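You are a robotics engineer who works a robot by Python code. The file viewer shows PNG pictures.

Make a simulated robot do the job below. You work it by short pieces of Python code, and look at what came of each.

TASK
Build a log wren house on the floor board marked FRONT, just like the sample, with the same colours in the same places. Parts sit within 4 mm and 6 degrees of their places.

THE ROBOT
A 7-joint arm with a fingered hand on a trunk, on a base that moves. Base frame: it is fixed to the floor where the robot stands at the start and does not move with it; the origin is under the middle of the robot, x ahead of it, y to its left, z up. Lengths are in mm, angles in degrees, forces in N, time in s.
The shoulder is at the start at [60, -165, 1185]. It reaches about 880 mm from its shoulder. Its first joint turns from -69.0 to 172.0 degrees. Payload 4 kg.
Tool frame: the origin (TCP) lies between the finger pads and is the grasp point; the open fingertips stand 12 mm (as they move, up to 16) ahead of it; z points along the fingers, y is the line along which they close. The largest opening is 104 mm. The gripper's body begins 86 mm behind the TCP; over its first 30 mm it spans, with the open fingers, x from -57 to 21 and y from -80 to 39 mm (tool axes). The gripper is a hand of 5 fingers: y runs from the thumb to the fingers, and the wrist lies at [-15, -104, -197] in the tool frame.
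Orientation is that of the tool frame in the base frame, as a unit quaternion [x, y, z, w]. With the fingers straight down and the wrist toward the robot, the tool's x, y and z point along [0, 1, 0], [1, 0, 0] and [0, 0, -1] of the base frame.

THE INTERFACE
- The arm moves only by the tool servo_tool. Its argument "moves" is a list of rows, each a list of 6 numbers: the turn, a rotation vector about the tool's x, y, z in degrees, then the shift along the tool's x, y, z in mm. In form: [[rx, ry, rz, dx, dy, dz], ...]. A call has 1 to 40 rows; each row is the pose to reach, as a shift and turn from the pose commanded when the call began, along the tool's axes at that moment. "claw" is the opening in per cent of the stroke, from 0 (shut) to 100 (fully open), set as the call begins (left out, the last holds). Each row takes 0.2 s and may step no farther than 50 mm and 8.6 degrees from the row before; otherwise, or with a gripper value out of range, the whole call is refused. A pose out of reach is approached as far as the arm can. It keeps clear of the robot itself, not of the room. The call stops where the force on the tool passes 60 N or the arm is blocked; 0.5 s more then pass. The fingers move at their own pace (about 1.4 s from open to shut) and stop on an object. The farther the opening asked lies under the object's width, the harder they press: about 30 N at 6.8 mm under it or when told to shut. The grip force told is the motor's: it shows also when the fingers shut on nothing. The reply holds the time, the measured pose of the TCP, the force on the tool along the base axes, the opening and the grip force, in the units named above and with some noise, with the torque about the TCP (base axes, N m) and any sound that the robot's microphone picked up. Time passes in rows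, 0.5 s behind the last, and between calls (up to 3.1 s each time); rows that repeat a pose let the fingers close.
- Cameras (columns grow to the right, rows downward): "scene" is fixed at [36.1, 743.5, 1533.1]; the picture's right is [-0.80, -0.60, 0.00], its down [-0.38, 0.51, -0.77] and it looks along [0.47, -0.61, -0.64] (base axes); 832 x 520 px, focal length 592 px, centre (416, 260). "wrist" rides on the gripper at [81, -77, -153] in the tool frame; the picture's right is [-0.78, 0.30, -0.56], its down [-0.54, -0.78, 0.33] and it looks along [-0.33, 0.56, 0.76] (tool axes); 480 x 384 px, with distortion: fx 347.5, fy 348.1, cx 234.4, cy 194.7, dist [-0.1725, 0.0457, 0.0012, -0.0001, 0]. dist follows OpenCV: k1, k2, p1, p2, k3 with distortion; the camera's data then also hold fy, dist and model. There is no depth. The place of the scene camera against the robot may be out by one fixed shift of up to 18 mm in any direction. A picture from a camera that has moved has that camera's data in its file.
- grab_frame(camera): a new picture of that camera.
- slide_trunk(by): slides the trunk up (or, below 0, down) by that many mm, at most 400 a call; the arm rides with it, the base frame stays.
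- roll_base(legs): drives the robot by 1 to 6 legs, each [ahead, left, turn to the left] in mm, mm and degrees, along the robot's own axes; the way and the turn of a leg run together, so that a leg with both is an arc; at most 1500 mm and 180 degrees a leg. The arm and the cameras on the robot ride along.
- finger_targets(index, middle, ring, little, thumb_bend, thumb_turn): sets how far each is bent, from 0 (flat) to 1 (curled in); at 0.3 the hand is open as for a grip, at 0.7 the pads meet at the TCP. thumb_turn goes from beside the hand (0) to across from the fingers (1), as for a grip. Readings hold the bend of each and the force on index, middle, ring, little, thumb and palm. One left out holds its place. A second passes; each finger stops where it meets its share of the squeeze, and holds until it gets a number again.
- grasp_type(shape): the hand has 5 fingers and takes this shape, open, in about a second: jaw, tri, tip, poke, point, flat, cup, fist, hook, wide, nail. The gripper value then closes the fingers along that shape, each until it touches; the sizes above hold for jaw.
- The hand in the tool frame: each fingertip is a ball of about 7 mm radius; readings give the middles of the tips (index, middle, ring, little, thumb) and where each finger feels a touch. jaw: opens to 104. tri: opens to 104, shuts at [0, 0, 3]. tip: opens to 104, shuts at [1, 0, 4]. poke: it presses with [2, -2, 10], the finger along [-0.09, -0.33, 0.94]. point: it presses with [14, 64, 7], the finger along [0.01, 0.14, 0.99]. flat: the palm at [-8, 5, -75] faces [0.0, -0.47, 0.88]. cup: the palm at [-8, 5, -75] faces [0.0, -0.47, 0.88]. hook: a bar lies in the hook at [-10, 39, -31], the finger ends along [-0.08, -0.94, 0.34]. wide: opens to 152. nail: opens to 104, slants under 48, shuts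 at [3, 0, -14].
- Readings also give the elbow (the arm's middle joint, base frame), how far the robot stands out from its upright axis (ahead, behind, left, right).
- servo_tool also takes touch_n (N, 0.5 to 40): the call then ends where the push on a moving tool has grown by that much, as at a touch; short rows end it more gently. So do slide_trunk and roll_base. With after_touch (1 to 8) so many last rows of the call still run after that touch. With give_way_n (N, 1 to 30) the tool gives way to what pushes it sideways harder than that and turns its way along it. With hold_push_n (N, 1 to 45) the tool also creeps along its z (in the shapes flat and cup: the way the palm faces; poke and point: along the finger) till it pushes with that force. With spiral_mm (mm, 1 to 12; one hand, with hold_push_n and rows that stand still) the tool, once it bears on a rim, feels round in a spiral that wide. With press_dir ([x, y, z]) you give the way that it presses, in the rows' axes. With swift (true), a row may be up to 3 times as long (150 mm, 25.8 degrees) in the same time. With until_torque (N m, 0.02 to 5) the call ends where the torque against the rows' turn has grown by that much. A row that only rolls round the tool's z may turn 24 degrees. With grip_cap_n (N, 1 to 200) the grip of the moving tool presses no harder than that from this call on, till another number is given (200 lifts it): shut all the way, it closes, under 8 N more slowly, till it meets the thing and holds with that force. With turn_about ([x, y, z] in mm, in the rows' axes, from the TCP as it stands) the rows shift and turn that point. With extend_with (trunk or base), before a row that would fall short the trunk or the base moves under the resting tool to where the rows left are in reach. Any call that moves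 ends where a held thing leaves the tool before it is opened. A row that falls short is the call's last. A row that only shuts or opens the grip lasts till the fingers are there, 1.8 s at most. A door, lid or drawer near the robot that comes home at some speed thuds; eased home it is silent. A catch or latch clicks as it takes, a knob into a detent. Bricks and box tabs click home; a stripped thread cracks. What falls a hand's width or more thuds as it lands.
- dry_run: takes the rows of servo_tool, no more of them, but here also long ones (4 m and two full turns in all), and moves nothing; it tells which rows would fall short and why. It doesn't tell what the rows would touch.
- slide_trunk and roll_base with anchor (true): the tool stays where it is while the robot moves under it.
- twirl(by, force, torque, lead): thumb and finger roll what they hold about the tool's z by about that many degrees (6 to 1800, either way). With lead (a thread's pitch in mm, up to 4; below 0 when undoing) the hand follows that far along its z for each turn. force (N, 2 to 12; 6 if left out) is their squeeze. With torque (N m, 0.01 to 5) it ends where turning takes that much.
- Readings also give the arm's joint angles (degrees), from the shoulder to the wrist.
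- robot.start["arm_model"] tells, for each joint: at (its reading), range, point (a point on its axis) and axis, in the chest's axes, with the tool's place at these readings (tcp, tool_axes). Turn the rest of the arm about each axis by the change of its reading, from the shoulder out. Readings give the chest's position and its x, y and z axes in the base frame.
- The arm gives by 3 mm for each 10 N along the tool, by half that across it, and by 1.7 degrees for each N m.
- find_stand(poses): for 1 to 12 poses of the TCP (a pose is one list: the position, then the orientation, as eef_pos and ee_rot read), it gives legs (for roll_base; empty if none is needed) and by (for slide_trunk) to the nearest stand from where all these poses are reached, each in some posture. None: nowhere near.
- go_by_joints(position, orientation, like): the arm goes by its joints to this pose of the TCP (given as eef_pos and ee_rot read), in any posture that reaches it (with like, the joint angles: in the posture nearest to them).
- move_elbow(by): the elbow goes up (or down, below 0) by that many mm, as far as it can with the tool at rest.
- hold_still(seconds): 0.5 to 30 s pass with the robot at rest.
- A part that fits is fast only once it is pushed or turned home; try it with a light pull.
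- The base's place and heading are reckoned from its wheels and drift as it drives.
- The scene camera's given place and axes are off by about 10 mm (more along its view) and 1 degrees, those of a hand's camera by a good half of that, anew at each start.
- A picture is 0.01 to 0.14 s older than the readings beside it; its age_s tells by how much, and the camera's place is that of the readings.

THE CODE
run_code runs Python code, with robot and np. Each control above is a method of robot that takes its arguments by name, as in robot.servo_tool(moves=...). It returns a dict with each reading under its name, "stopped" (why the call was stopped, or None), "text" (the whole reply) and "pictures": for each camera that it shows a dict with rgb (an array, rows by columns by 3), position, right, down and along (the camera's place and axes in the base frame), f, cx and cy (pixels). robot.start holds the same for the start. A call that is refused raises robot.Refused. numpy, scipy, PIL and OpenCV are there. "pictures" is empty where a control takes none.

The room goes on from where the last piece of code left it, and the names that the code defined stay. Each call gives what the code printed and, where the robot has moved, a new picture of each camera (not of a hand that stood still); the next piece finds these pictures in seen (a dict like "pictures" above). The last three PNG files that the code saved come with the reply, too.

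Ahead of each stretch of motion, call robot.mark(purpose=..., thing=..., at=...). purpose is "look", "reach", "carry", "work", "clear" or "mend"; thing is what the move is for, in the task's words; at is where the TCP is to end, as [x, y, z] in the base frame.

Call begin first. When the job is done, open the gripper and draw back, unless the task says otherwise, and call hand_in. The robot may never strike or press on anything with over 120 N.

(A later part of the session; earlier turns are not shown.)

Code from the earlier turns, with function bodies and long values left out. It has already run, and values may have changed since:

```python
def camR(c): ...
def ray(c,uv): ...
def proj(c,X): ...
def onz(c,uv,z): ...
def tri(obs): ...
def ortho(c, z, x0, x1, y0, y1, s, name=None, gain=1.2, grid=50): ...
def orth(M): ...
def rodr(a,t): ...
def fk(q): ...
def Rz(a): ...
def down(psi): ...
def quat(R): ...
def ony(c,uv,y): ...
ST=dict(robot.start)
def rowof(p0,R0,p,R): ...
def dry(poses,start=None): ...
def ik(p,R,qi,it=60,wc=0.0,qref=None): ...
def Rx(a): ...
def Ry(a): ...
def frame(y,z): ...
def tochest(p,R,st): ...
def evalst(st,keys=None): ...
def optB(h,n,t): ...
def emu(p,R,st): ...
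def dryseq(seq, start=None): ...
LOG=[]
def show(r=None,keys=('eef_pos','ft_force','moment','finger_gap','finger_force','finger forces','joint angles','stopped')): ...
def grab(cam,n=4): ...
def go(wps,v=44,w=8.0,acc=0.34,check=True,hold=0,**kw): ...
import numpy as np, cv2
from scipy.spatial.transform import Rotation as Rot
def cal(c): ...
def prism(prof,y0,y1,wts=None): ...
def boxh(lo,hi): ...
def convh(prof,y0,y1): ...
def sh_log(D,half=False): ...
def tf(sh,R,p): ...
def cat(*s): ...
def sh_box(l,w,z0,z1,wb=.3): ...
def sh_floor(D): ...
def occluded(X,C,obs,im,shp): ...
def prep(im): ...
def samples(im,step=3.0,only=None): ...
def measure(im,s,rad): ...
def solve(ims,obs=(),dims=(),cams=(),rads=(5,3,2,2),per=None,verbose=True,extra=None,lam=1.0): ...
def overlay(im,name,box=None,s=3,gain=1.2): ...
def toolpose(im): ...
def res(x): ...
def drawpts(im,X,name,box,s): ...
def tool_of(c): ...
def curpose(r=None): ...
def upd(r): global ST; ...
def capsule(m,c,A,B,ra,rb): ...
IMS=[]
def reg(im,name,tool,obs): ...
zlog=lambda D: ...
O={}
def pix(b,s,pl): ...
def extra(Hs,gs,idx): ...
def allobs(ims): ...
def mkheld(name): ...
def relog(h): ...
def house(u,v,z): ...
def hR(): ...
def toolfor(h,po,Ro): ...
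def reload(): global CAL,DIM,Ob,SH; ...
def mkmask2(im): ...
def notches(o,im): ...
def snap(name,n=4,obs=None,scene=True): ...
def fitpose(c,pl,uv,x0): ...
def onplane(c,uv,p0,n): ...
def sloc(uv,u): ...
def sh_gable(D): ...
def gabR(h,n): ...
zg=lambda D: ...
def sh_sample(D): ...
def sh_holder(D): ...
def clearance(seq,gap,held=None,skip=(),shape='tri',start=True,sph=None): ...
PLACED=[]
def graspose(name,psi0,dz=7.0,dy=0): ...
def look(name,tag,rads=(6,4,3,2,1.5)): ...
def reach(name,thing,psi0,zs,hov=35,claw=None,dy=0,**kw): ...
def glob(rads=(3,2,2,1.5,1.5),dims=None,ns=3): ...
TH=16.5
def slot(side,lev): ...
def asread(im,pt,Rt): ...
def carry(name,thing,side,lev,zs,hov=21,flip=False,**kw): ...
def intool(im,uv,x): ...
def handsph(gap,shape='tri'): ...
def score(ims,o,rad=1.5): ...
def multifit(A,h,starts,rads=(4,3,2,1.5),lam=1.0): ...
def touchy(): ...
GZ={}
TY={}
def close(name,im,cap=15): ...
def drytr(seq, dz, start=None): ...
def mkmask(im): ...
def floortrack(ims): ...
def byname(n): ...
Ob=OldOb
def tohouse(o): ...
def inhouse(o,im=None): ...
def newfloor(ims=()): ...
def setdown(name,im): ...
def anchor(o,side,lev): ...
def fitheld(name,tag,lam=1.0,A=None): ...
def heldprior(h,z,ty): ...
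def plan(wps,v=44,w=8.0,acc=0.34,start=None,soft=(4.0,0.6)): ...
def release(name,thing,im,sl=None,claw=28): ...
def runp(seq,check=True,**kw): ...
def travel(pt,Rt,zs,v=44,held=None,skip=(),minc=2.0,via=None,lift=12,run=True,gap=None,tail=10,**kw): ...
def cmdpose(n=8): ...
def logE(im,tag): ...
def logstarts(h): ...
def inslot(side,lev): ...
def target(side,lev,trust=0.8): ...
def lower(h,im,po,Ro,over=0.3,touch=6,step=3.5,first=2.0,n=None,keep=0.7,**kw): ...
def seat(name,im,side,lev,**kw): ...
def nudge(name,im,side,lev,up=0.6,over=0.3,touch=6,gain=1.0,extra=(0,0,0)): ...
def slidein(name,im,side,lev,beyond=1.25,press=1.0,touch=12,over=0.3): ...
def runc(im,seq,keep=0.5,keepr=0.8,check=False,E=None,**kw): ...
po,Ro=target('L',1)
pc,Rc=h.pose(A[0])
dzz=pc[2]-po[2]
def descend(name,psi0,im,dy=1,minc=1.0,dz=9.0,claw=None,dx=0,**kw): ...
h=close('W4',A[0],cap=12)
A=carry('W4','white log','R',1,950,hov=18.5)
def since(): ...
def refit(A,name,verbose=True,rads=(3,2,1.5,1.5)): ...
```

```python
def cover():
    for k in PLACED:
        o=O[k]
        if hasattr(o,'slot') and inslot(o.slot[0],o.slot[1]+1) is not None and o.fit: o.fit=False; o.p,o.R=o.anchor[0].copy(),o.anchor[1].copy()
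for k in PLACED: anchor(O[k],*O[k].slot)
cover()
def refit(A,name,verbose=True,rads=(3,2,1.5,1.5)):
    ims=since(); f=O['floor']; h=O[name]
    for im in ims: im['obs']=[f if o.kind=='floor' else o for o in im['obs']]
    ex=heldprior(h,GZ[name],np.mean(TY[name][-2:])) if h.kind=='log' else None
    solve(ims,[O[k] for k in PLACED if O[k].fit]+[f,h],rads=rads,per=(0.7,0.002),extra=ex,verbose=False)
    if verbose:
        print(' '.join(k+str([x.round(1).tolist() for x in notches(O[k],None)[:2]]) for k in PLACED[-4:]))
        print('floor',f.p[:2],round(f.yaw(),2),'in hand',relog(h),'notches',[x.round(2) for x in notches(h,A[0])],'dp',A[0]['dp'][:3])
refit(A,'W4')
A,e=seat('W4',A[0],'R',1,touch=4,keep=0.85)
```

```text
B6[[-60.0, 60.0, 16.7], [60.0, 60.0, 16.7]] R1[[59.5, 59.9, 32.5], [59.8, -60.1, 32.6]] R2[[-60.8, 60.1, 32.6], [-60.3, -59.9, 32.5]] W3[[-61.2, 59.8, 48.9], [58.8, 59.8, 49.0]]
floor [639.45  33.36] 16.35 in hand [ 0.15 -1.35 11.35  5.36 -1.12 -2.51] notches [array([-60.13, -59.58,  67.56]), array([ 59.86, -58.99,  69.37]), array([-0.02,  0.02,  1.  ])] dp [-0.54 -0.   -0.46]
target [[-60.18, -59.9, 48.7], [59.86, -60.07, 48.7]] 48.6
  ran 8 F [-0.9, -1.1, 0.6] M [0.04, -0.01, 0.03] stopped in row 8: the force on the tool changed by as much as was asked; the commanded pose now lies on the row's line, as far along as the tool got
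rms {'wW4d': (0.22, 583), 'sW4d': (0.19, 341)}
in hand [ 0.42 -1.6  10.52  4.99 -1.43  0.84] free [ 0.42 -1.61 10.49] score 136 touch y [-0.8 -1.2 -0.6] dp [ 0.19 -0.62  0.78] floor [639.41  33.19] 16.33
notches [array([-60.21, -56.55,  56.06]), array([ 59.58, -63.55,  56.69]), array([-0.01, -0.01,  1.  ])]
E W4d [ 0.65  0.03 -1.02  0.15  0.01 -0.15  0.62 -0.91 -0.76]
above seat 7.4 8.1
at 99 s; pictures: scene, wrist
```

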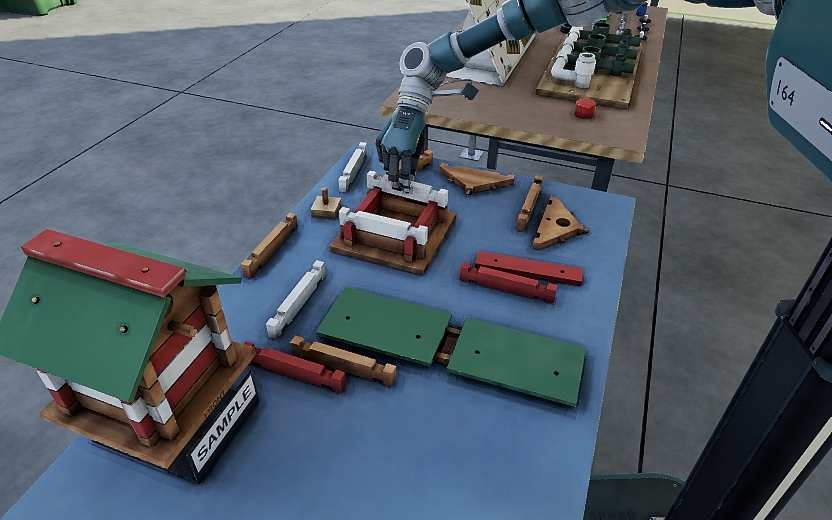

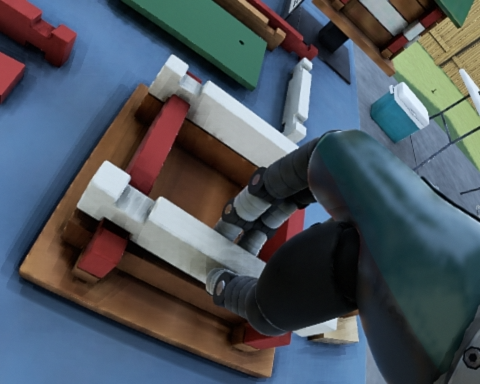

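```python
for s in LOG:
    if s.get('finger_force',0)>3: print(s['clock'],s['finger_gap'],s['finger_force'],s['bend'][:2],s['bend'][4:],s['finger forces'][:2],s['finger forces'][4],[s['fingertips'][i] for i in(0,1,4)],(s['stopped'] or '')[:14])
```

```text
13.6 8.8 15.3 [0.68, 0.68] [0.63, 1.0] [7.3, 6.6] 14.1 [[9.9, 9.5, 3.8], [-7.4, 10.9, 3.9], [-0.8, -15.9, 3.6]] 
17.7 9.2 15.1 [0.67, 0.68] [0.63, 1.0] [8.1, 6.7] 14.7 [[9.9, 9.5, 3.8], [-7.4, 10.9, 3.9], [-0.8, -15.5, 2.5]] 
19.6 9.0 15.3 [0.68, 0.68] [0.63, 1.0] [8.5, 6.1] 14.5 [[9.9, 9.5, 3.7], [-8.7, 9.5, 4.5], [0.1, -15.8, 2.3]] 
27.4 11.2 15.3 [0.66, 0.66] [0.65, 1.0] [7.0, 6.9] 13.9 [[7.9, 12.4, 4.1], [-9.3, 11.8, 4.1], [-0.6, -14.8, 3.1]] 
30.8 11.1 14.7 [0.66, 0.66] [0.65, 1.0] [7.0, 6.9] 13.7 [[7.9, 12.4, 4.1], [-9.3, 11.8, 4.1], [0.2, -13.1, 3.1]] 
32.7 11.1 15.0 [0.66, 0.66] [0.65, 1.0] [7.0, 6.9] 13.9 [[7.9, 12.4, 4.1], [-9.3, 11.8, 4.1], [0.2, -13.1, 3.1]] 
40.4 8.5 15.0 [0.66, 0.67] [0.65, 1.0] [7.8, 7.6] 15.1 [[10.0, 11.1, 3.8], [-9.1, 11.5, 4.4], [0.0, -14.4, 3.4]] 
42.6 8.1 15.0 [0.67, 0.67] [0.65, 1.0] [7.6, 7.4] 15.0 [[10.6, 10.3, 4.0], [-9.1, 11.5, 4.4], [0.0, -14.4, 3.4]] 
44.9 8.2 14.5 [0.67, 0.67] [0.65, 1.0] [8.5, 7.0] 15.4 [[9.2, 9.8, 4.3], [-7.9, 10.1, 4.2], [0.0, -14.4, 3.4]] stopped in row
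47.1 8.0 14.8 [0.67, 0.67] [0.65, 1.0] [7.7, 7.5] 15.3 [[7.8, 11.3, 4.2], [-7.9, 10.1, 4.2], [1.0, -15.7, 3.0]] stopped in row
57.2 9.8 15.2 [0.66, 0.66] [0.66, 1.0] [7.8, 6.6] 14.4 [[8.8, 12.4, 3.6], [-8.7, 12.1, 3.9], [0.5, -13.7, 3.5]] 
60.2 9.7 14.6 [0.66, 0.66] [0.66, 1.0] [7.5, 7.4] 14.9 [[8.4, 10.8, 4.6], [-7.8, 11.7, 3.8], [0.5, -13.7, 3.5]] 
62.8 10.9 15.7 [0.66, 0.67] [0.65, 1.0] [8.2, 6.5] 14.8 [[8.5, 11.7, 4.9], [-8.9, 12.1, 2.4], [0.5, -13.7, 3.5]] stopped in row
64.6 11.2 14.9 [0.66, 0.67] [0.65, 1.0] [8.3, 6.1] 14.4 [[9.2, 10.9, 5.0], [-8.1, 11.8, 2.8], [0.5, -13.7, 3.5]] stopped in row
72.8 9.1 26.2 [0.67, 0.67] [0.65, 1.0] [13.7, 11.9] 25.7 [[8.2, 10.1, 4.4], [-10.2, 11.7, 3.9], [-1.2, -14.1, 3.3]] 
76.5 8.4 25.8 [0.67, 0.68] [0.65, 1.0] [13.2, 12.4] 25.7 [[5.8, 11.0, 4.2], [-9.7, 10.9, 2.3], [-0.3, -13.9, 3.2]] 
77.7 8.9 14.2 [0.67, 0.66] [0.65, 1.0] [6.1, 7.5] 13.6 [[9.1, 9.6, 4.0], [-9.0, 11.7, 4.1], [-2.3, -14.1, 3.1]] 
78.8 9.1 13.9 [0.67, 0.66] [0.65, 1.0] [7.3, 6.0] 13.3 [[9.1, 9.6, 4.0], [-9.0, 11.7, 4.1], [-0.5, -14.2, 2.6]] 
80.8 9.9 13.9 [0.67, 0.67] [0.65, 1.0] [7.7, 5.8] 14.2 [[8.4, 10.8, 3.8], [-9.6, 11.3, 3.1], [-0.9, -14.3, 2.8]] stopped in row
82.4 9.4 14.0 [0.66, 0.67] [0.65, 1.0] [7.5, 6.0] 13.4 [[8.4, 10.8, 3.8], [-8.9, 12.2, 3.5], [-0.9, -14.3, 2.8]] stopped in row
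83.9 9.4 13.7 [0.66, 0.66] [0.65, 1.0] [7.7, 5.9] 13.7 [[8.4, 10.8, 3.8], [-8.9, 12.2, 3.5], [-0.9, -14.3, 2.8]] stopped in row
85.6 10.6 13.7 [0.67, 0.67] [0.65, 1.0] [8.0, 6.7] 15.8 [[9.2, 11.8, 4.1], [-8.9, 12.4, 3.2], [-0.8, -13.9, 3.3]] 
86.3 10.6 13.5 [0.67, 0.67] [0.65, 1.0] [7.7, 6.6] 14.1 [[9.2, 11.8, 4.1], [-8.9, 12.4, 3.2], [-0.8, -13.9, 3.3]] 
87.0 10.6 14.2 [0.67, 0.67] [0.65, 1.0] [7.6, 6.7] 14.1 [[9.2, 11.8, 4.1], [-8.9, 12.4, 3.2], [-0.8, -13.9, 3.3]] 
94.1 12.0 12.2 [0.66, 0.66] [0.65, 1.0] [5.9, 4.3] 10.1 [[9.0, 11.7, 4.1], [-8.8, 12.9, 3.1], [-0.8, -14.2, 2.9]] 
97.2 10.6 11.6 [0.66, 0.66] [0.65, 1.0] [6.4, 5.2] 11.5 [[9.5, 10.9, 4.3], [-8.8, 11.3, 2.7], [0.0, -13.8, 2.7]] 
99.3 11.7 12.2 [0.66, 0.67] [0.65, 1.0] [7.1, 4.8] 12.2 [[8.2, 10.6, 4.3], [-8.8, 11.3, 2.7], [1.3, -14.1, 2.9]] stopped in row
at 99 s; pictures: none, as the robot has not moved
```

```python
h=O['W4']; pc,Rc=h.pose(A[0]); po,Ro=target('R',1)
robot.mark(purpose='mend',thing='white log',at=toolfor(h,po,Ro)[0].tolist())
runc(A[0],[toolfor(h,po+[0,0,9.3],Rz(-1.5)@Ro),toolfor(h,po+[0,0,9.3],Ro),toolfor(h,po+[0,0,9.3],Ro)],keep=.9,claw=11.5,grip_cap_n=15)
A=fitheld('W4','e'); logE(A[0],'W4f'); s=ST; print(s['finger_gap'],s['finger_force'],s['bend'],s['finger forces'],s['fingertips'])
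```

```text
target [[-60.18, -59.9, 48.7], [59.86, -60.07, 48.7]] 48.6
  ran 3 F [-0.1, 0.3, -0.2] M [0.01, 0.0, -0.03] 
rms {'wW4e': (0.22, 591), 'sW4e': (0.18, 344)}
in hand [ 0.61 -1.33 10.52  3.86  0.03  0.04] free [ 0.61 -1.34 10.49] score 136 touch y [-0.8 -1.2 -0.6 -1.1] dp [ 0.01 -0.29 -1.31] floor [639.58  33.37] 16.38
notches [array([-60.62, -60.68,  59.  ]), array([ 59.34, -59.17,  56.08]), array([ 0.02, -0.01,  1.  ])]
E W4f [ 0.4  -0.12 -1.23 -0.2  -0.06 -0.11  0.89  0.53 -2.3 ]
14.1 11.9 [0.66, 0.67, 0.96, 0.97, 0.64, 1.0] [3.3, 1.2, 0.0, 0.0, 4.5, 0.0] [[9.5, 12.1, 4.2], [-8.8, 11.3, 2.7], [-24.7, -6.4, -56.9], [-36.2, -8.1, -62.7], [-0.4, -14.4, 3.1]]
at 100 s; pictures: scene, wrist
```

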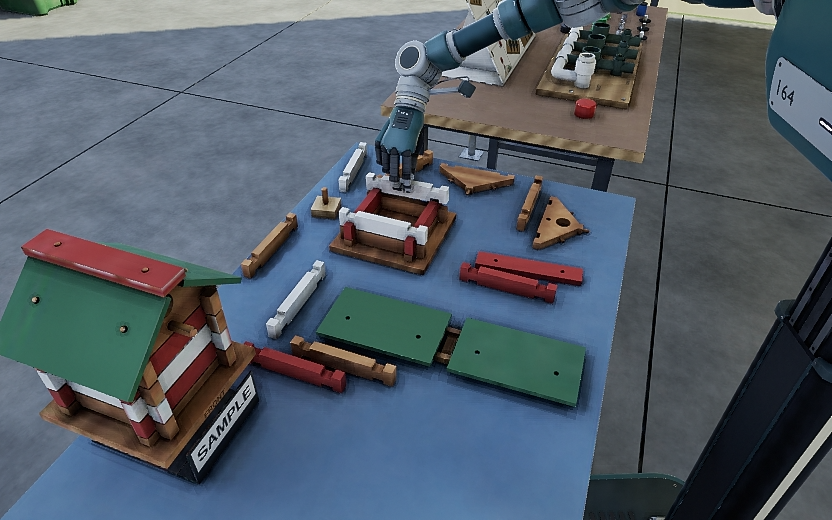

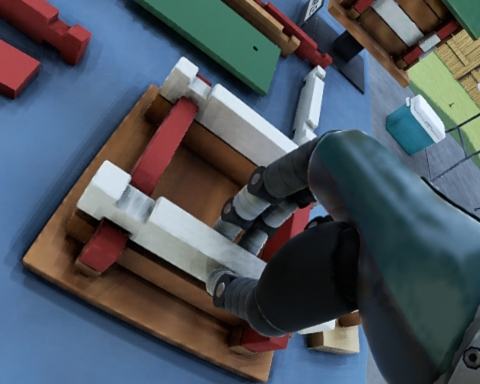

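```python
A,e=seat('W4',A[0],'R',1,touch=3,keep=0.9,first=0.4,step=2.5); s=ST; print(s['finger_gap'],s['finger forces'],s['fingertips'])
```

```text
target [[-60.18, -59.9, 48.7], [59.86, -60.07, 48.7]] 48.6
  ran 6 F [0.1, 0.2, -0.3] M [0.01, -0.02, -0.02] 
rms {'wW4d': (0.23, 553), 'sW4d': (0.19, 338)}
in hand [ 0.65 -1.66 10.73  3.5  -0.06 -0.9 ] free [ 0.65 -1.66 10.73] score 131 touch y [-0.8 -1.2 -0.6 -1.1 -0.8] dp [ 0.1   0.61 -0.31] floor [639.49  33.24] 16.31
notches [array([-60.43, -60.41,  48.85]), array([ 59.56, -58.88,  48.85]), array([ 0.  , -0.01,  1.  ])]
E W4d [ 0.1   0.29 -0.42 -0.21  0.12 -0.28 -0.41  0.93 -0.56]
above seat 0.2 0.2
11.5 [2.4, 0.9, 0.0, 0.0, 3.1, 0.1] [[9.5, 12.1, 4.2], [-9.5, 13.2, 3.9], [-26.0, -4.6, -62.3], [-37.2, -7.1, -67.1], [0.2, -15.8, 3.1]]
at 102 s; pictures: scene, wrist
```

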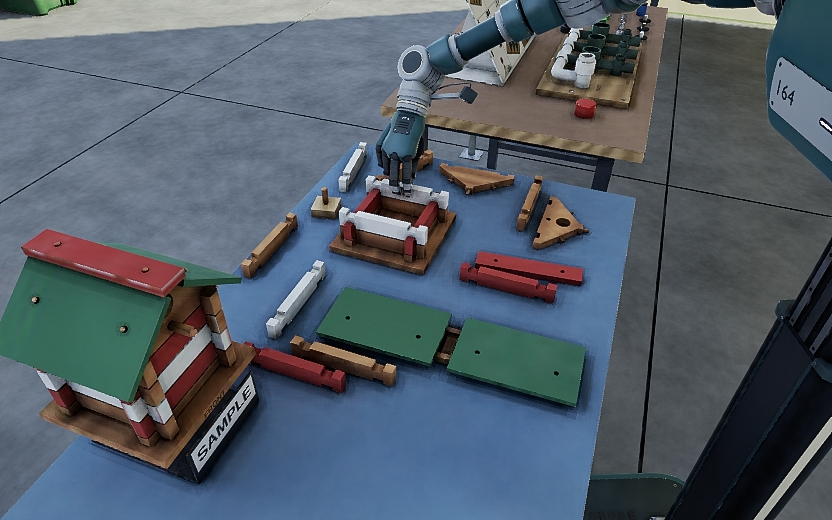

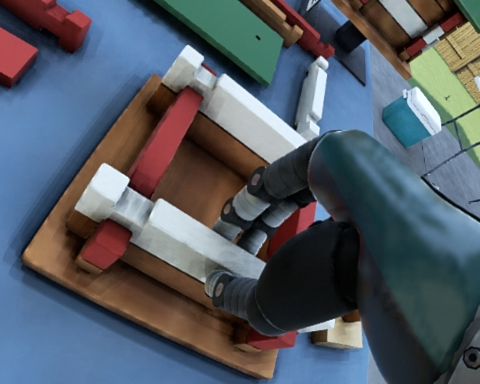

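```python
A=release('W4','white log',A[0],('R',1),claw=28); cover()
assert abs(O['W4'].p[2]-48.7)<2
pg,Rg=graspose('W2',17,dy=1); robot.mark(purpose='reach',thing='white log',at=pg.tolist())
p,R=curpose(); seq=plan([(p+[0,0,15],R),(p+[0,0,65],R),(pg+[0,0,135],Rg)],soft=None); cl=clearance(seq,28); print(cl); assert min(v[0] for v in cl.values())>3
print(clearance([(pg+[0,0,135],Rg),(pg+[0,0,35],Rg)],28,start=False))
runp(seq); A=snap('W2hi'); 
upd(robot.slide_trunk(by=-100)); A,d=look('W2','a'); logE(A[0],'W2a')
overlay(byname('wW2hi'),'a.png',(0,0,480,384),3,1.3)
```

```text
rms {'wW4r': (0.24, 515), 'sW4r': (0.19, 334)}
W4 seated [array([-60.4, -60.4,  48.6]), array([ 59.6, -59.6,  49.2]), array([-0., -0.,  1.])] F [0.5, 0.6, -0.5]
{'W4': (4.8, np.float64(0.5), 10), 'B3': (21.9, np.float64(0.2), 10), 'R2': (37.3, np.float64(0.2), 0), 'R1': (38.1, np.float64(0.2), 5)}
{'W2': (19.9, np.float64(1.0), 10), 'sample': (36.8, np.float64(1.0), 26), 'table': (45.8, np.float64(1.0), 0), 'G1': (49.0, np.float64(1.0), 10)}
  ran 15 rows; exec err uvz [-0.8  0.6  2.9] [0.38 0.4  0.28] F [-0.5, -0.3, 0.0] q [ 73.  36. -95.  75.  41. -60.  80.] 
rms {'wW2a': (0.19, 83), 'sW2a': (0.15, 13)}
W2 moved [ 0.  -0.1  0. ] 0.1 sd [0.13 0.14 0.  ]
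E W2a [ 0.98  1.06  0.45  0.17  0.43  0.02  0.76  0.62 -0.49]
at 110 s; pictures: scene, wrist, a.png
```

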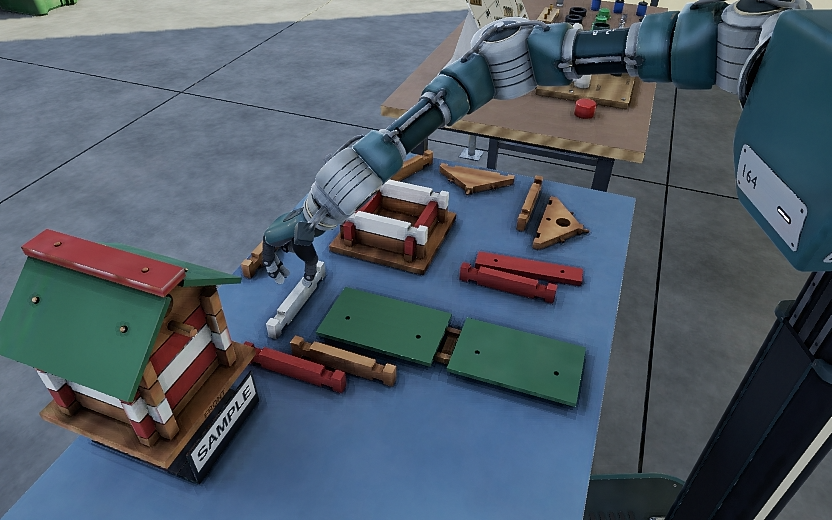

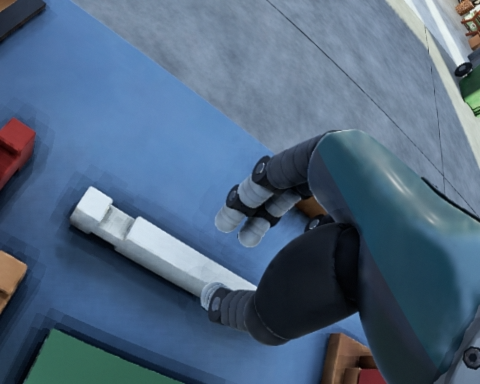

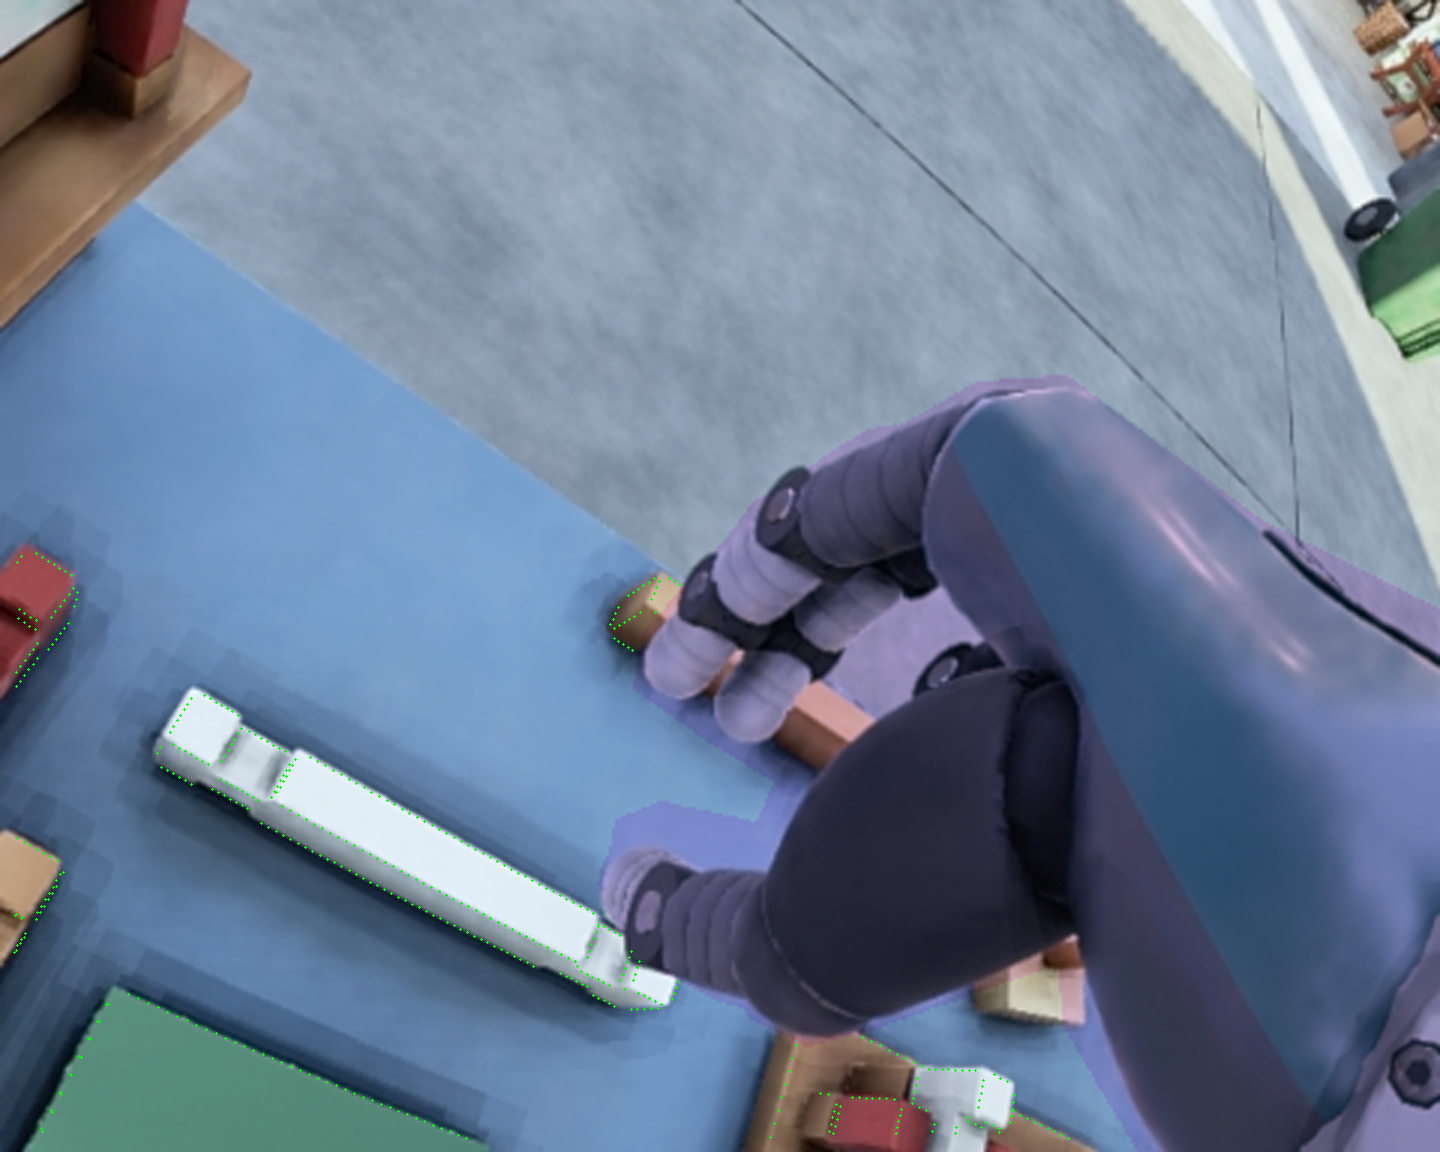

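```python
def close(name,im,claw=7.5,cap=30):
    o=O[name]; te,Re=tooleff(im); po,Ro=o.pose()
    if (Re.T@Ro)[0,0]<0: Ro=Ro@Rz(180)
    upd(robot.servo_tool(moves=[[0]*6],claw=claw,grip_cap_n=cap))
    print('grip',ST['finger_gap'],ST['finger forces'],ST.get('touch'),'F',ST['ft_force'])
    h=Ob(name+'h',o.kind,Re.T@(po-te),Re.T@Ro,held=True); O[name]=h; GZ[name]=h.p[2]; TY[name]=[touchy()]
    assert 5<ST['finger_gap']<17 and min(ST['finger forces'][0],ST['finger forces'][1])>1
    A=snap(name+'c',scene=False); s=multifit(A,h,logstarts(h),lam=2); solve(A,[h],rads=(1.5,1.5),extra=heldprior(h,GZ[name],touchy()),verbose=False)
    print('in hand',relog(h),'score',round(s),'z before',round(GZ[name],1))
    return h
def carry(name,thing,side,lev,zs,hov=18.5,**kw):
    h=O[name]; po,Ro=target(side,lev)
    pt,Rt=toolfor(h,po,Ro); robot.mark(purpose='carry',thing=thing,at=pt.tolist())
    travel(pt+[0,0,hov],Rt,zs,held=h,lift=kw.pop('lift',25),**kw); A=fitheld(name,'p'); refit(A,name); logE(A[0],name+'p'); print(ST['finger forces'],ST['finger_gap']); return A
A=descend('W2',17,A[0]); h=close('W2',A[0])
A=carry('W2','white log','F',1,968)
overlay(A[0],'a.png',(0,30,400,384),3,1.3)
```

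```text
clear {'W2': 5.2, 'table': 12.8, 'G1': 32.9, 'sample': 33.3}
  ran 4 F [-0.5, 0.1, 0.5] M [-0.03, 0.01, 0.02] 
[0.0, 0.0, 0.1, 0.0, 0.1, 0.0] 27.0
rms {'wW2g': (0.22, 79), 'sW2g': (0.16, 9)}
W2 moved [-0.  0.  0.] 0.1 sd [0.11 0.1  0.  ]
in tool [-0.3 -1.5  7.8]
grip 11.8 [11.4, 8.7, 0.0, 0.0, 20.1, 0.1] [[8.1, 8.6, 3.5], [-9.6, 9.1, 2.8], None, None, [0.1, -8.3, 2.4]] F [0.2, -0.8, -0.2]
in hand [-0.97  0.74  7.43  2.41 -0.74 -1.4 ] score 115 z before 7.8
target [[-60.97, 59.79, 64.7], [-60.36, -60.32, 64.7]] 64.8
clear {'W3': (4.7, 13.0, 82), 'W4': (5.0, 13.0, 70), 'table': (16.5, 0.2, 5), 'R2': (21.0, 13.0, 86)}
  ran 13 rows; exec err uvz [-1.4  1.2 -2.6] [ 0.11 -0.2  -0.26] F [0.7, -0.6, -0.4] q [ 66.  84. -95. 122.  28. -57.  87.] 
rms {'wW2p': (0.24, 383), 'sW2p': (0.18, 304)}
in hand [-0.59  0.08  7.67  1.65 -0.73 -3.3 ] free [-0.58 -0.01  7.36] score 107 touch y [ 0.3 -0. ] dp [ 1.02 -0.04 -0.03] floor [639.21  33.76] 16.38
notches [array([-64.07,  59.66,  81.15]), array([-60.25, -60.28,  81.37]), array([-0.02,  0.  ,  1.  ])]
R1[[59.2, 60.4, 33.0], [59.3, -59.6, 33.2]] R2[[-60.7, 59.8, 32.7], [-60.3, -60.2, 32.9]] W3[[-61.2, 59.7, 48.8], [58.8, 60.2, 49.0]] W4[[-60.4, -60.3, 48.6], [59.6, -59.6, 49.2]]
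floor [639.37  33.49] 16.34 in hand [-0.59  0.08  7.68  1.66 -0.74 -3.3 ] notches [array([-64.12,  59.72,  81.16]), array([-60.11, -60.21,  81.46]), array([-0.02,  0.  ,  1.  ])] dp [1.18 0.04 0.05]
E W2p [ 0.33  0.14 -0.76  0.11  0.35 -0.16 -0.15  1.45 -1.65]
[8.3, 6.1, 0.0, 0.0, 14.4, 0.0] 11.7
at 115 s; pictures: scene, wrist, a.png
```

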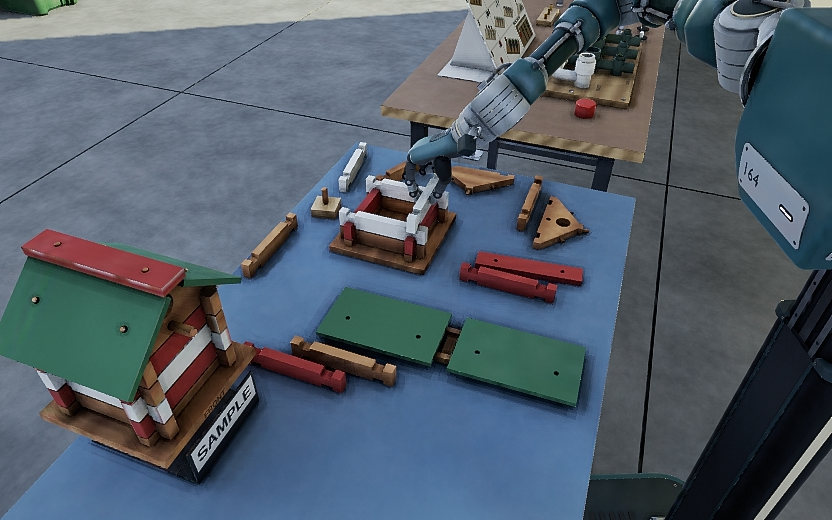

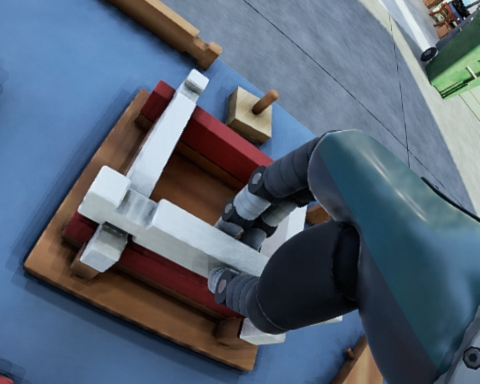

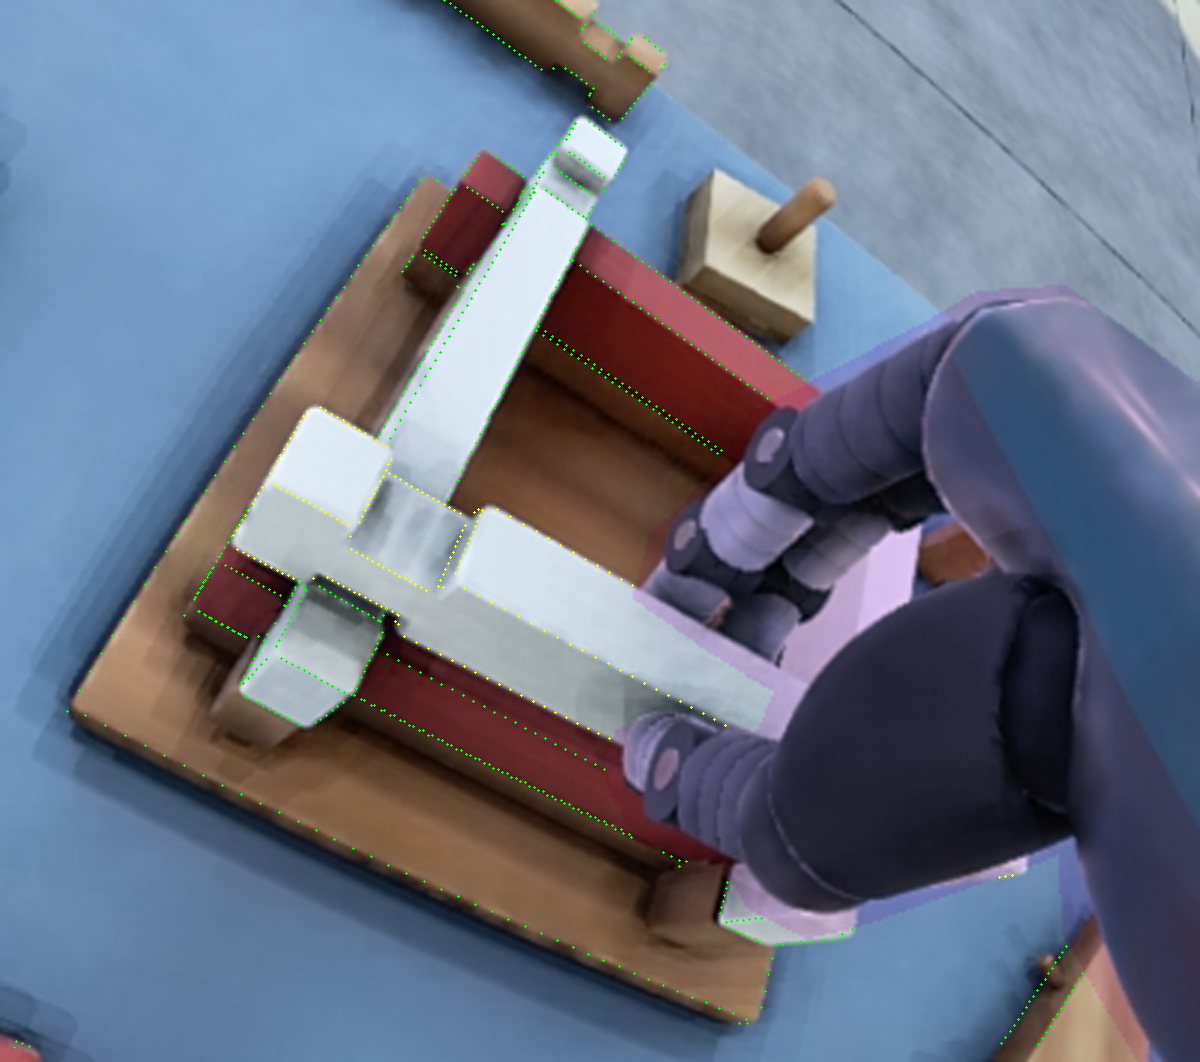

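```python
A,e=seat('W2',A[0],'F',1,touch=3,keep=0.8,first=1.0,step=3); s=ST; print(s['finger_gap'],s['finger forces'],s['fingertips'])
```

```text
target [[-60.96, 59.73, 64.7], [-60.32, -60.29, 64.7]] 64.8
  ran 8 F [0.0, -0.5, 0.0] M [-0.01, -0.02, 0.02] 
rms {'wW2d': (0.23, 409), 'sW2d': (0.18, 300)}
in hand [-0.37 -0.09  7.32  2.34 -0.47 -2.95] free [-0.37 -0.09  7.3 ] score 103 touch y [ 0.3 -0.  -0.2] dp [ 0.71 -0.04  0.03] floor [639.25  33.68] 16.2
notches [array([-60.02,  60.07,  66.28]), array([-60.16, -59.93,  65.49]), array([ 0.02, -0.01,  1.  ])]
E W2d [ 0.9   0.64  0.27  0.13  0.48 -0.32  0.65  1.27 -0.17]
above seat 1.5 0.7
10.8 [9.3, 6.6, 0.0, 0.1, 16.1, 0.0] [[8.7, 12.5, 4.9], [-9.4, 13.9, 3.9], [-24.8, -3.7, -66.1], [-36.3, -5.5, -70.4], [0.1, -13.1, 3.3]]
at 117 s; pictures: scene, wrist
```

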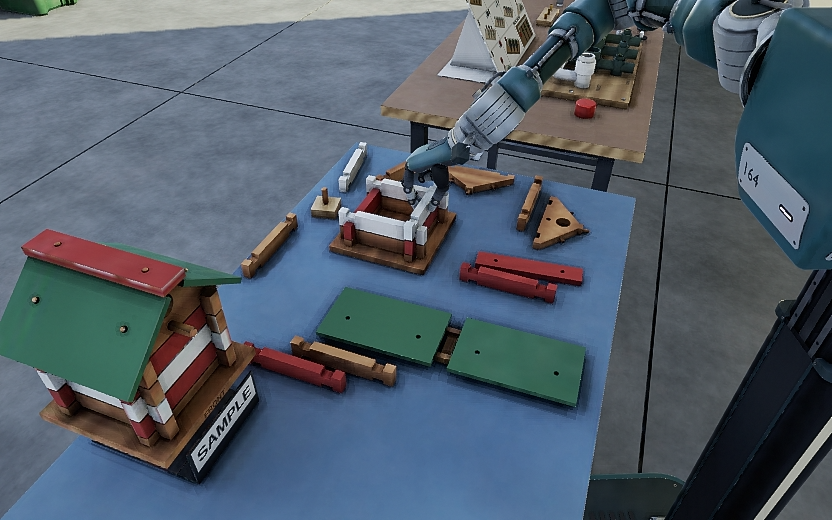

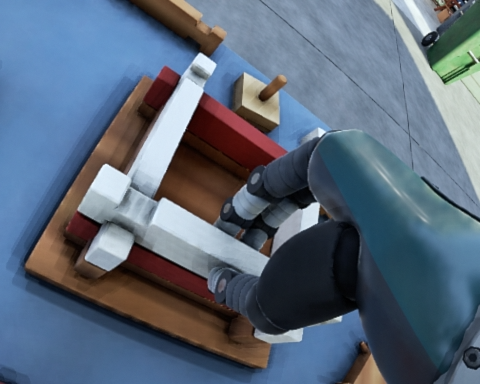

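```python
def nextlog(prev,pthing,psl,name,thing,psi,side,lev,zs1,zs2,A,claw=28,**kw):
    A=release(prev,pthing,A[0],psl,claw=claw); cover()
    assert abs(O[prev].p[2]-O[prev].anchor[0][2])<2
    A,d=reach(name,thing,psi,zs1,dy=kw.get('dy',1)); assert d<3
    A=descend(name,psi,A[0],**kw); h=close(name,A[0])
    A=carry(name,thing,side,lev,zs2)
    overlay(A[0],'a.png',(0,30,400,384),2.5,1.3); return A
A=nextlog('W2','white log',('F',1),'W1','white log',17,'B',1,955,968,A)
```

```text
rms {'wW2r': (0.27, 341), 'sW2r': (0.19, 299)}
W2 seated [array([-60.3,  59.9,  64.9]), array([-60.2, -60.1,  64.7]), array([-0., -0.,  1.])] F [-0.7, 0.4, -0.1]
clear {'W2': (5.9, 0.2, 5), 'W1': (20.1, 13.0, 10), 'R2': (21.0, 0.2, 5), 'W3': (36.5, 0.2, 0)}
  ran 13 rows; exec err uvz [1.2 1.4 1. ] [-0.08 -0.19 -0.05] F [0.0, -0.1, -0.4] q [ 65.  58. -84.  33. 109. -34. -22.] 
rms {'wW1a': (0.19, 79), 'sW1a': (0.18, 8)}
W1 moved [-0.1  0.1  0. ] -0.0 sd [0.14 0.15 0.  ]
clear {'W1': 6.3, 'table': 12.8, 'B1': 50.3, 'W4': 92.2}
E wW1a [ 1.56  1.45 -1.36  0.03  0.29 -0.37  0.8   1.62 -2.06]
  ran 4 F [-0.1, -0.3, -0.2] M [-0.05, -0.04, 0.01] 
[0.0, 0.1, 0.0, 0.1, 0.0, 0.0] 29.2
rms {'wW1g': (0.2, 77), 'sW1g': (0.17, 6)}
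W1 moved [-0.1  0.2  0. ] -0.0 sd [0.12 0.11 0.  ]
in tool [ 0.4 -2.4  9. ]
grip 10.1 [11.3, 11.8, 0.1, 0.1, 23.1, 0.0] [[8.9, 8.1, 4.1], [-7.1, 8.2, 3.7], None, None, [1.1, -7.8, 1.3]] F [0.4, 0.4, 0.6]
in hand [ 1.39  0.22  8.71  2.05  0.17 -1.65] score 117 z before 9.0
target [[59.04, 60.1, 64.7], [59.67, -59.71, 64.7]] 64.8
clear {'W4': (4.4, 12.0, 70), 'W3': (4.7, 12.0, 82), 'table': (16.7, 0.2, 5), 'R1': (20.4, 12.0, 59)}
  ran 12 rows; exec err uvz [-0.7 -3.  -2.3] [-0.15  0.02  0.5 ] F [0.3, 0.0, -0.7] q [  79.   72. -101.   97.   43.  -49.   72.] 
rms {'wW1p': (0.19, 338), 'sW1p': (0.18, 316)}
in hand [ 1.3  -0.6   8.86  1.89  1.03 -0.63] free [ 1.33 -0.69  8.58] score 119 touch y [ 0.2 -0.7] dp [ 0.08 -0.21 -1.06] floor [639.29  33.5 ] 16.19
notches [array([57.6 , 57.88, 82.35]), array([ 57.03, -62.11,  80.67]), array([-0.  , -0.01,  1.  ])]
R2[[-60.0, 60.0, 32.7], [-60.0, -60.0, 32.7]] W3[[-60.4, 59.9, 49.0], [59.6, 60.1, 48.8]] W4[[-60.0, -59.8, 49.1], [60.0, -59.7, 48.8]] W2[[-60.1, 60.1, 65.0], [-60.2, -59.9, 64.9]]
floor [639.25  33.51] 16.26 in hand [ 1.3  -0.61  8.85  1.88  1.04 -0.64] notches [array([57.91, 57.87, 82.11]), array([ 57.2 , -62.11,  80.4 ]), array([-0.  , -0.01,  1.  ])] dp [-0.11 -0.3  -0.77]
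E W1p [ 2.04  0.26 -2.21 -0.05  0.34  0.12  2.4  -0.42 -2.67]
[7.3, 6.6, 0.0, 0.1, 13.8, 0.1] 10.7
at 129 s; pictures: scene, wrist, a.png
```

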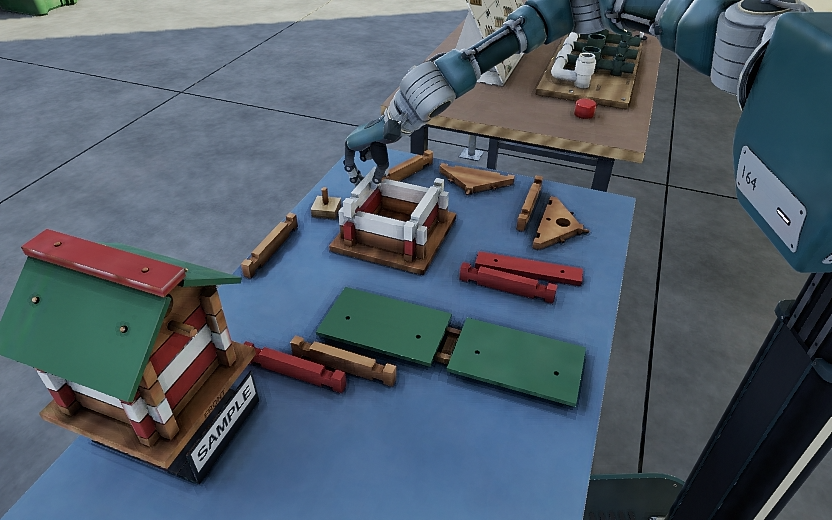

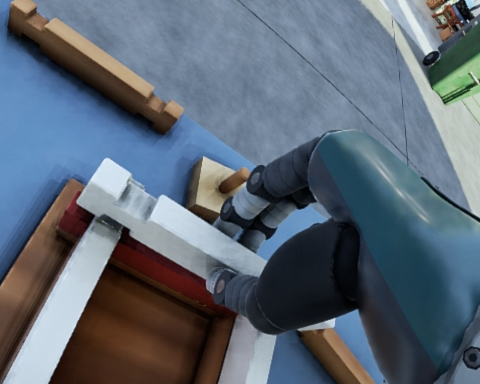

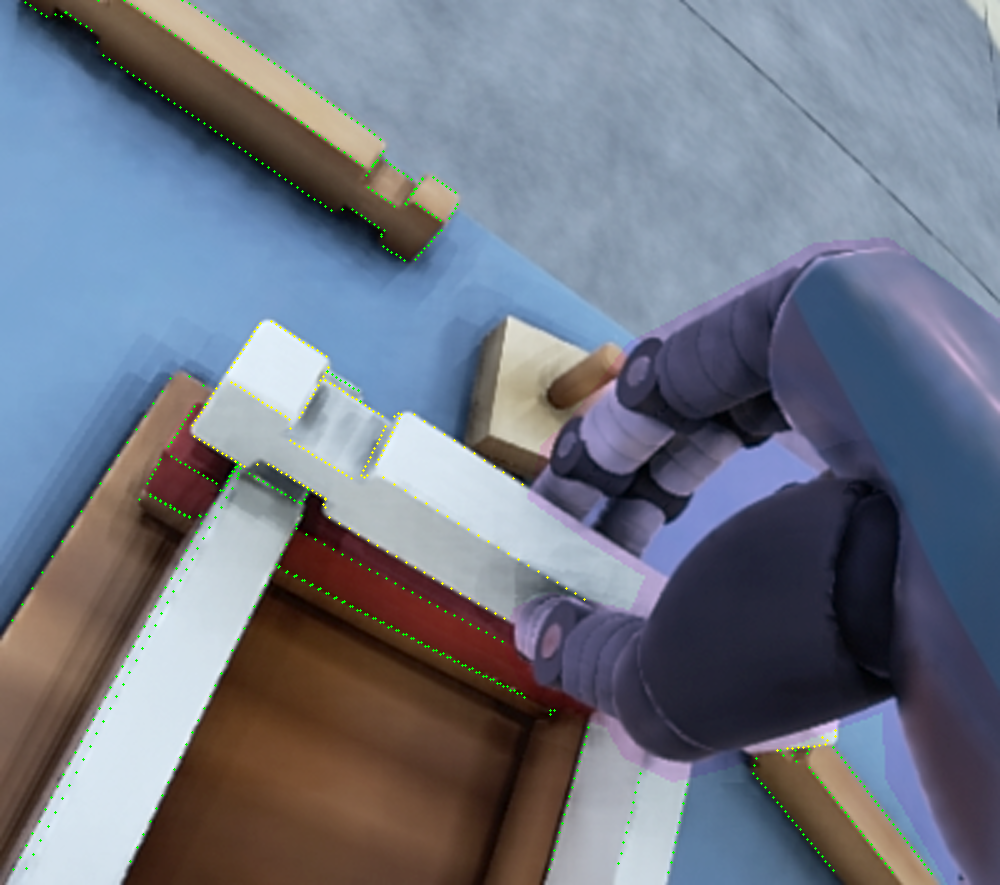

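```python
EM=np.array([0.7,0.35,-0.4])
def runc(im,seq,keep=0.5,keepr=0.8,check=False,E=None,**kw):
    if 'cmd' not in im: logE(im,im['name'])
    pc,Rc=im['cmd']; te,Re=tooleff(im); m=Rz(TH)@EM
    p0=pc+(m+keep*(te-pc-m) if E is None else Rz(TH)@np.array(E,float)); R0=Rot.from_rotvec(keepr*Rot.from_matrix(Re@Rc.T).as_rotvec()).as_matrix()@Rc
    rows=[rowof(p0,R0,p,R) for p,R in seq]
    if check:
        t=robot.dry_run(moves=rows)['text'].split('\n')[0]; assert t.startswith('every'),t
    r=upd(robot.servo_tool(moves=rows,**kw)); print('  ran',len(rows),'F',ST['ft_force'],'M',ST['moment'],ST['stopped'] or '')
    return r
A,e=seat('W1',A[0],'B',1,touch=3,keep=0.45,first=0.5,step=3); s=ST; print(s['finger_gap'],s['finger forces'])
```

```text
target [[59.67, 60.1, 64.7], [59.99, -59.71, 64.7]] 64.8
  ran 8 F [-0.1, -0.2, -0.9] M [0.02, 0.02, 0.03] stopped in row 8: the force on the tool changed by as much as was asked; the commanded pose now lies on the row's line, as far along as the tool got
rms {'wW1d': (0.22, 343), 'sW1d': (0.18, 317)}
in hand [ 1.18 -0.66  8.49  1.61  0.41  1.54] free [ 1.17 -0.66  8.48] score 132 touch y [ 0.2 -0.7 -0.5] dp [ 0.45 -0.24  0.35] floor [639.28  33.46] 16.32
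notches [array([62.19, 60.85, 72.5 ]), array([ 56.81, -59.03,  72.87]), array([-0.01,  0.  ,  1.  ])]
E W1d [ 0.92  1.03 -0.01  0.4  -0.   -0.34  0.31  1.35 -0.14]
above seat 7.7 8.1
11.0 [5.5, 5.2, 0.0, 0.1, 10.8, 0.0]
at 132 s; pictures: scene, wrist
```

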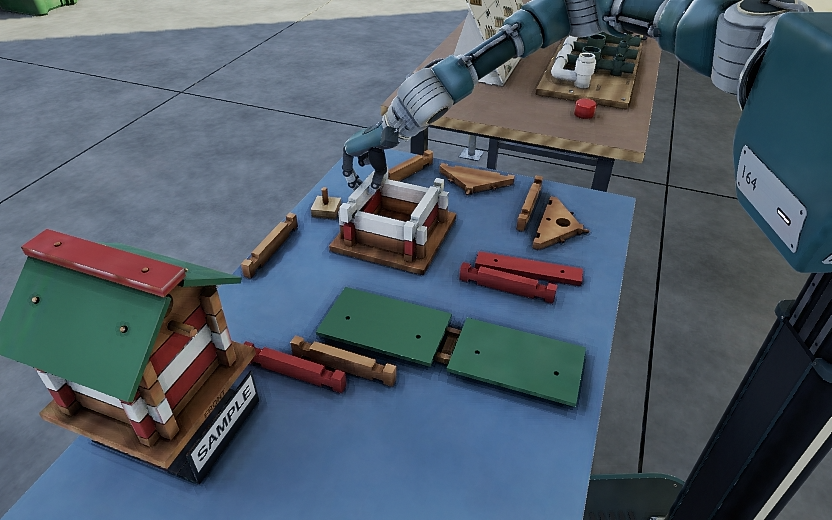

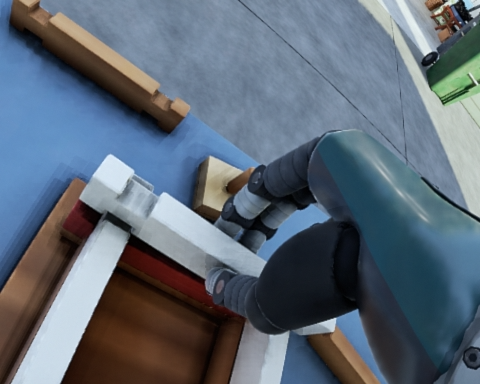

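```python
def nudge(name,im,side,lev,over=0.3,touch=3,E=None,keep=0.5,hgt=8.6):
    h=O[name]; po,Ro=target(side,lev); pc,Rc=h.pose(im); zz=(po-O['floor'].pose()[0])[2]
    yaw=np.degrees(np.arctan2(*(Ro.T@Rc)[[1,0],0])); ends=[x[2]-zz for x in notches(h,im)[:2]]
    lev0=Rz(-yaw)@Rc; z1=pc[2]+max(0.3,hgt-max(ends)); p1=np.r_[po[:2],z1]; pe=po-[0,0,over]
    seq=[((pc+p1)/2+[0,0,.3],Rz(-yaw/2)@Rc)] if abs(yaw)>1.5 else []
    seq+=[(p1,lev0),(p1-[0,0,.4],lev0)]; m=max(2,int(np.ceil((z1-pe[2])/2.8)))
    for t in np.arange(1,m+1)/m: seq.append((p1*(1-t)+pe*t,Rot.from_rotvec(min(1,1.3*t)*Rot.from_matrix(Ro@lev0.T).as_rotvec()).as_matrix()@lev0))
    robot.mark(purpose='mend',thing={'W':'white log','R':'red log','B':'brown log'}[name[0]],at=toolfor(h,*seq[-1])[0].tolist())
    runc(im,[toolfor(h,*s) for s in seq],keep=keep,keepr=0.8,touch_n=touch,E=E)
    A=fitheld(name,'e'); logE(A[0],name+'e'); a,b,_=notches(O[name],A[0]); print('above seat',round(a[2]-zz,1),round(b[2]-zz,1),ST['finger forces'],ST['bend'])
    return A,max(a[2],b[2])-zz
A,e=nudge('W1',A[0],'B',1,keep=0.6)
```

```text
target [[59.67, 60.1, 64.7], [59.99, -59.71, 64.7]] 64.8
  ran 7 F [-0.8, -0.5, 0.8] M [0.02, 0.01, -0.01] 
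rms {'wW1e': (0.21, 353), 'sW1e': (0.19, 312)}
in hand [ 1.   -0.75  8.23  1.45  0.65  1.18] free [ 1.01 -0.74  8.26] score 128 touch y [ 0.2 -0.7 -0.5 -0.8] dp [ 0.31  0.17 -0.34] floor [639.69  33.27] 16.27
notches [array([59.83, 59.82, 64.69]), array([ 61.35, -60.17,  64.64]), array([ 0., -0.,  1.])]
E W1e [ 1.91  0.16 -0.24  0.1   0.2  -0.15  2.19  0.55 -0.67]
above seat -0.1 -0.2 [6.2, 5.6, 0.0, 0.0, 12.3, 0.0] [0.66, 0.67, 1.0, 1.0, 0.65, 1.0]
at 133 s; pictures: scene, wrist
```

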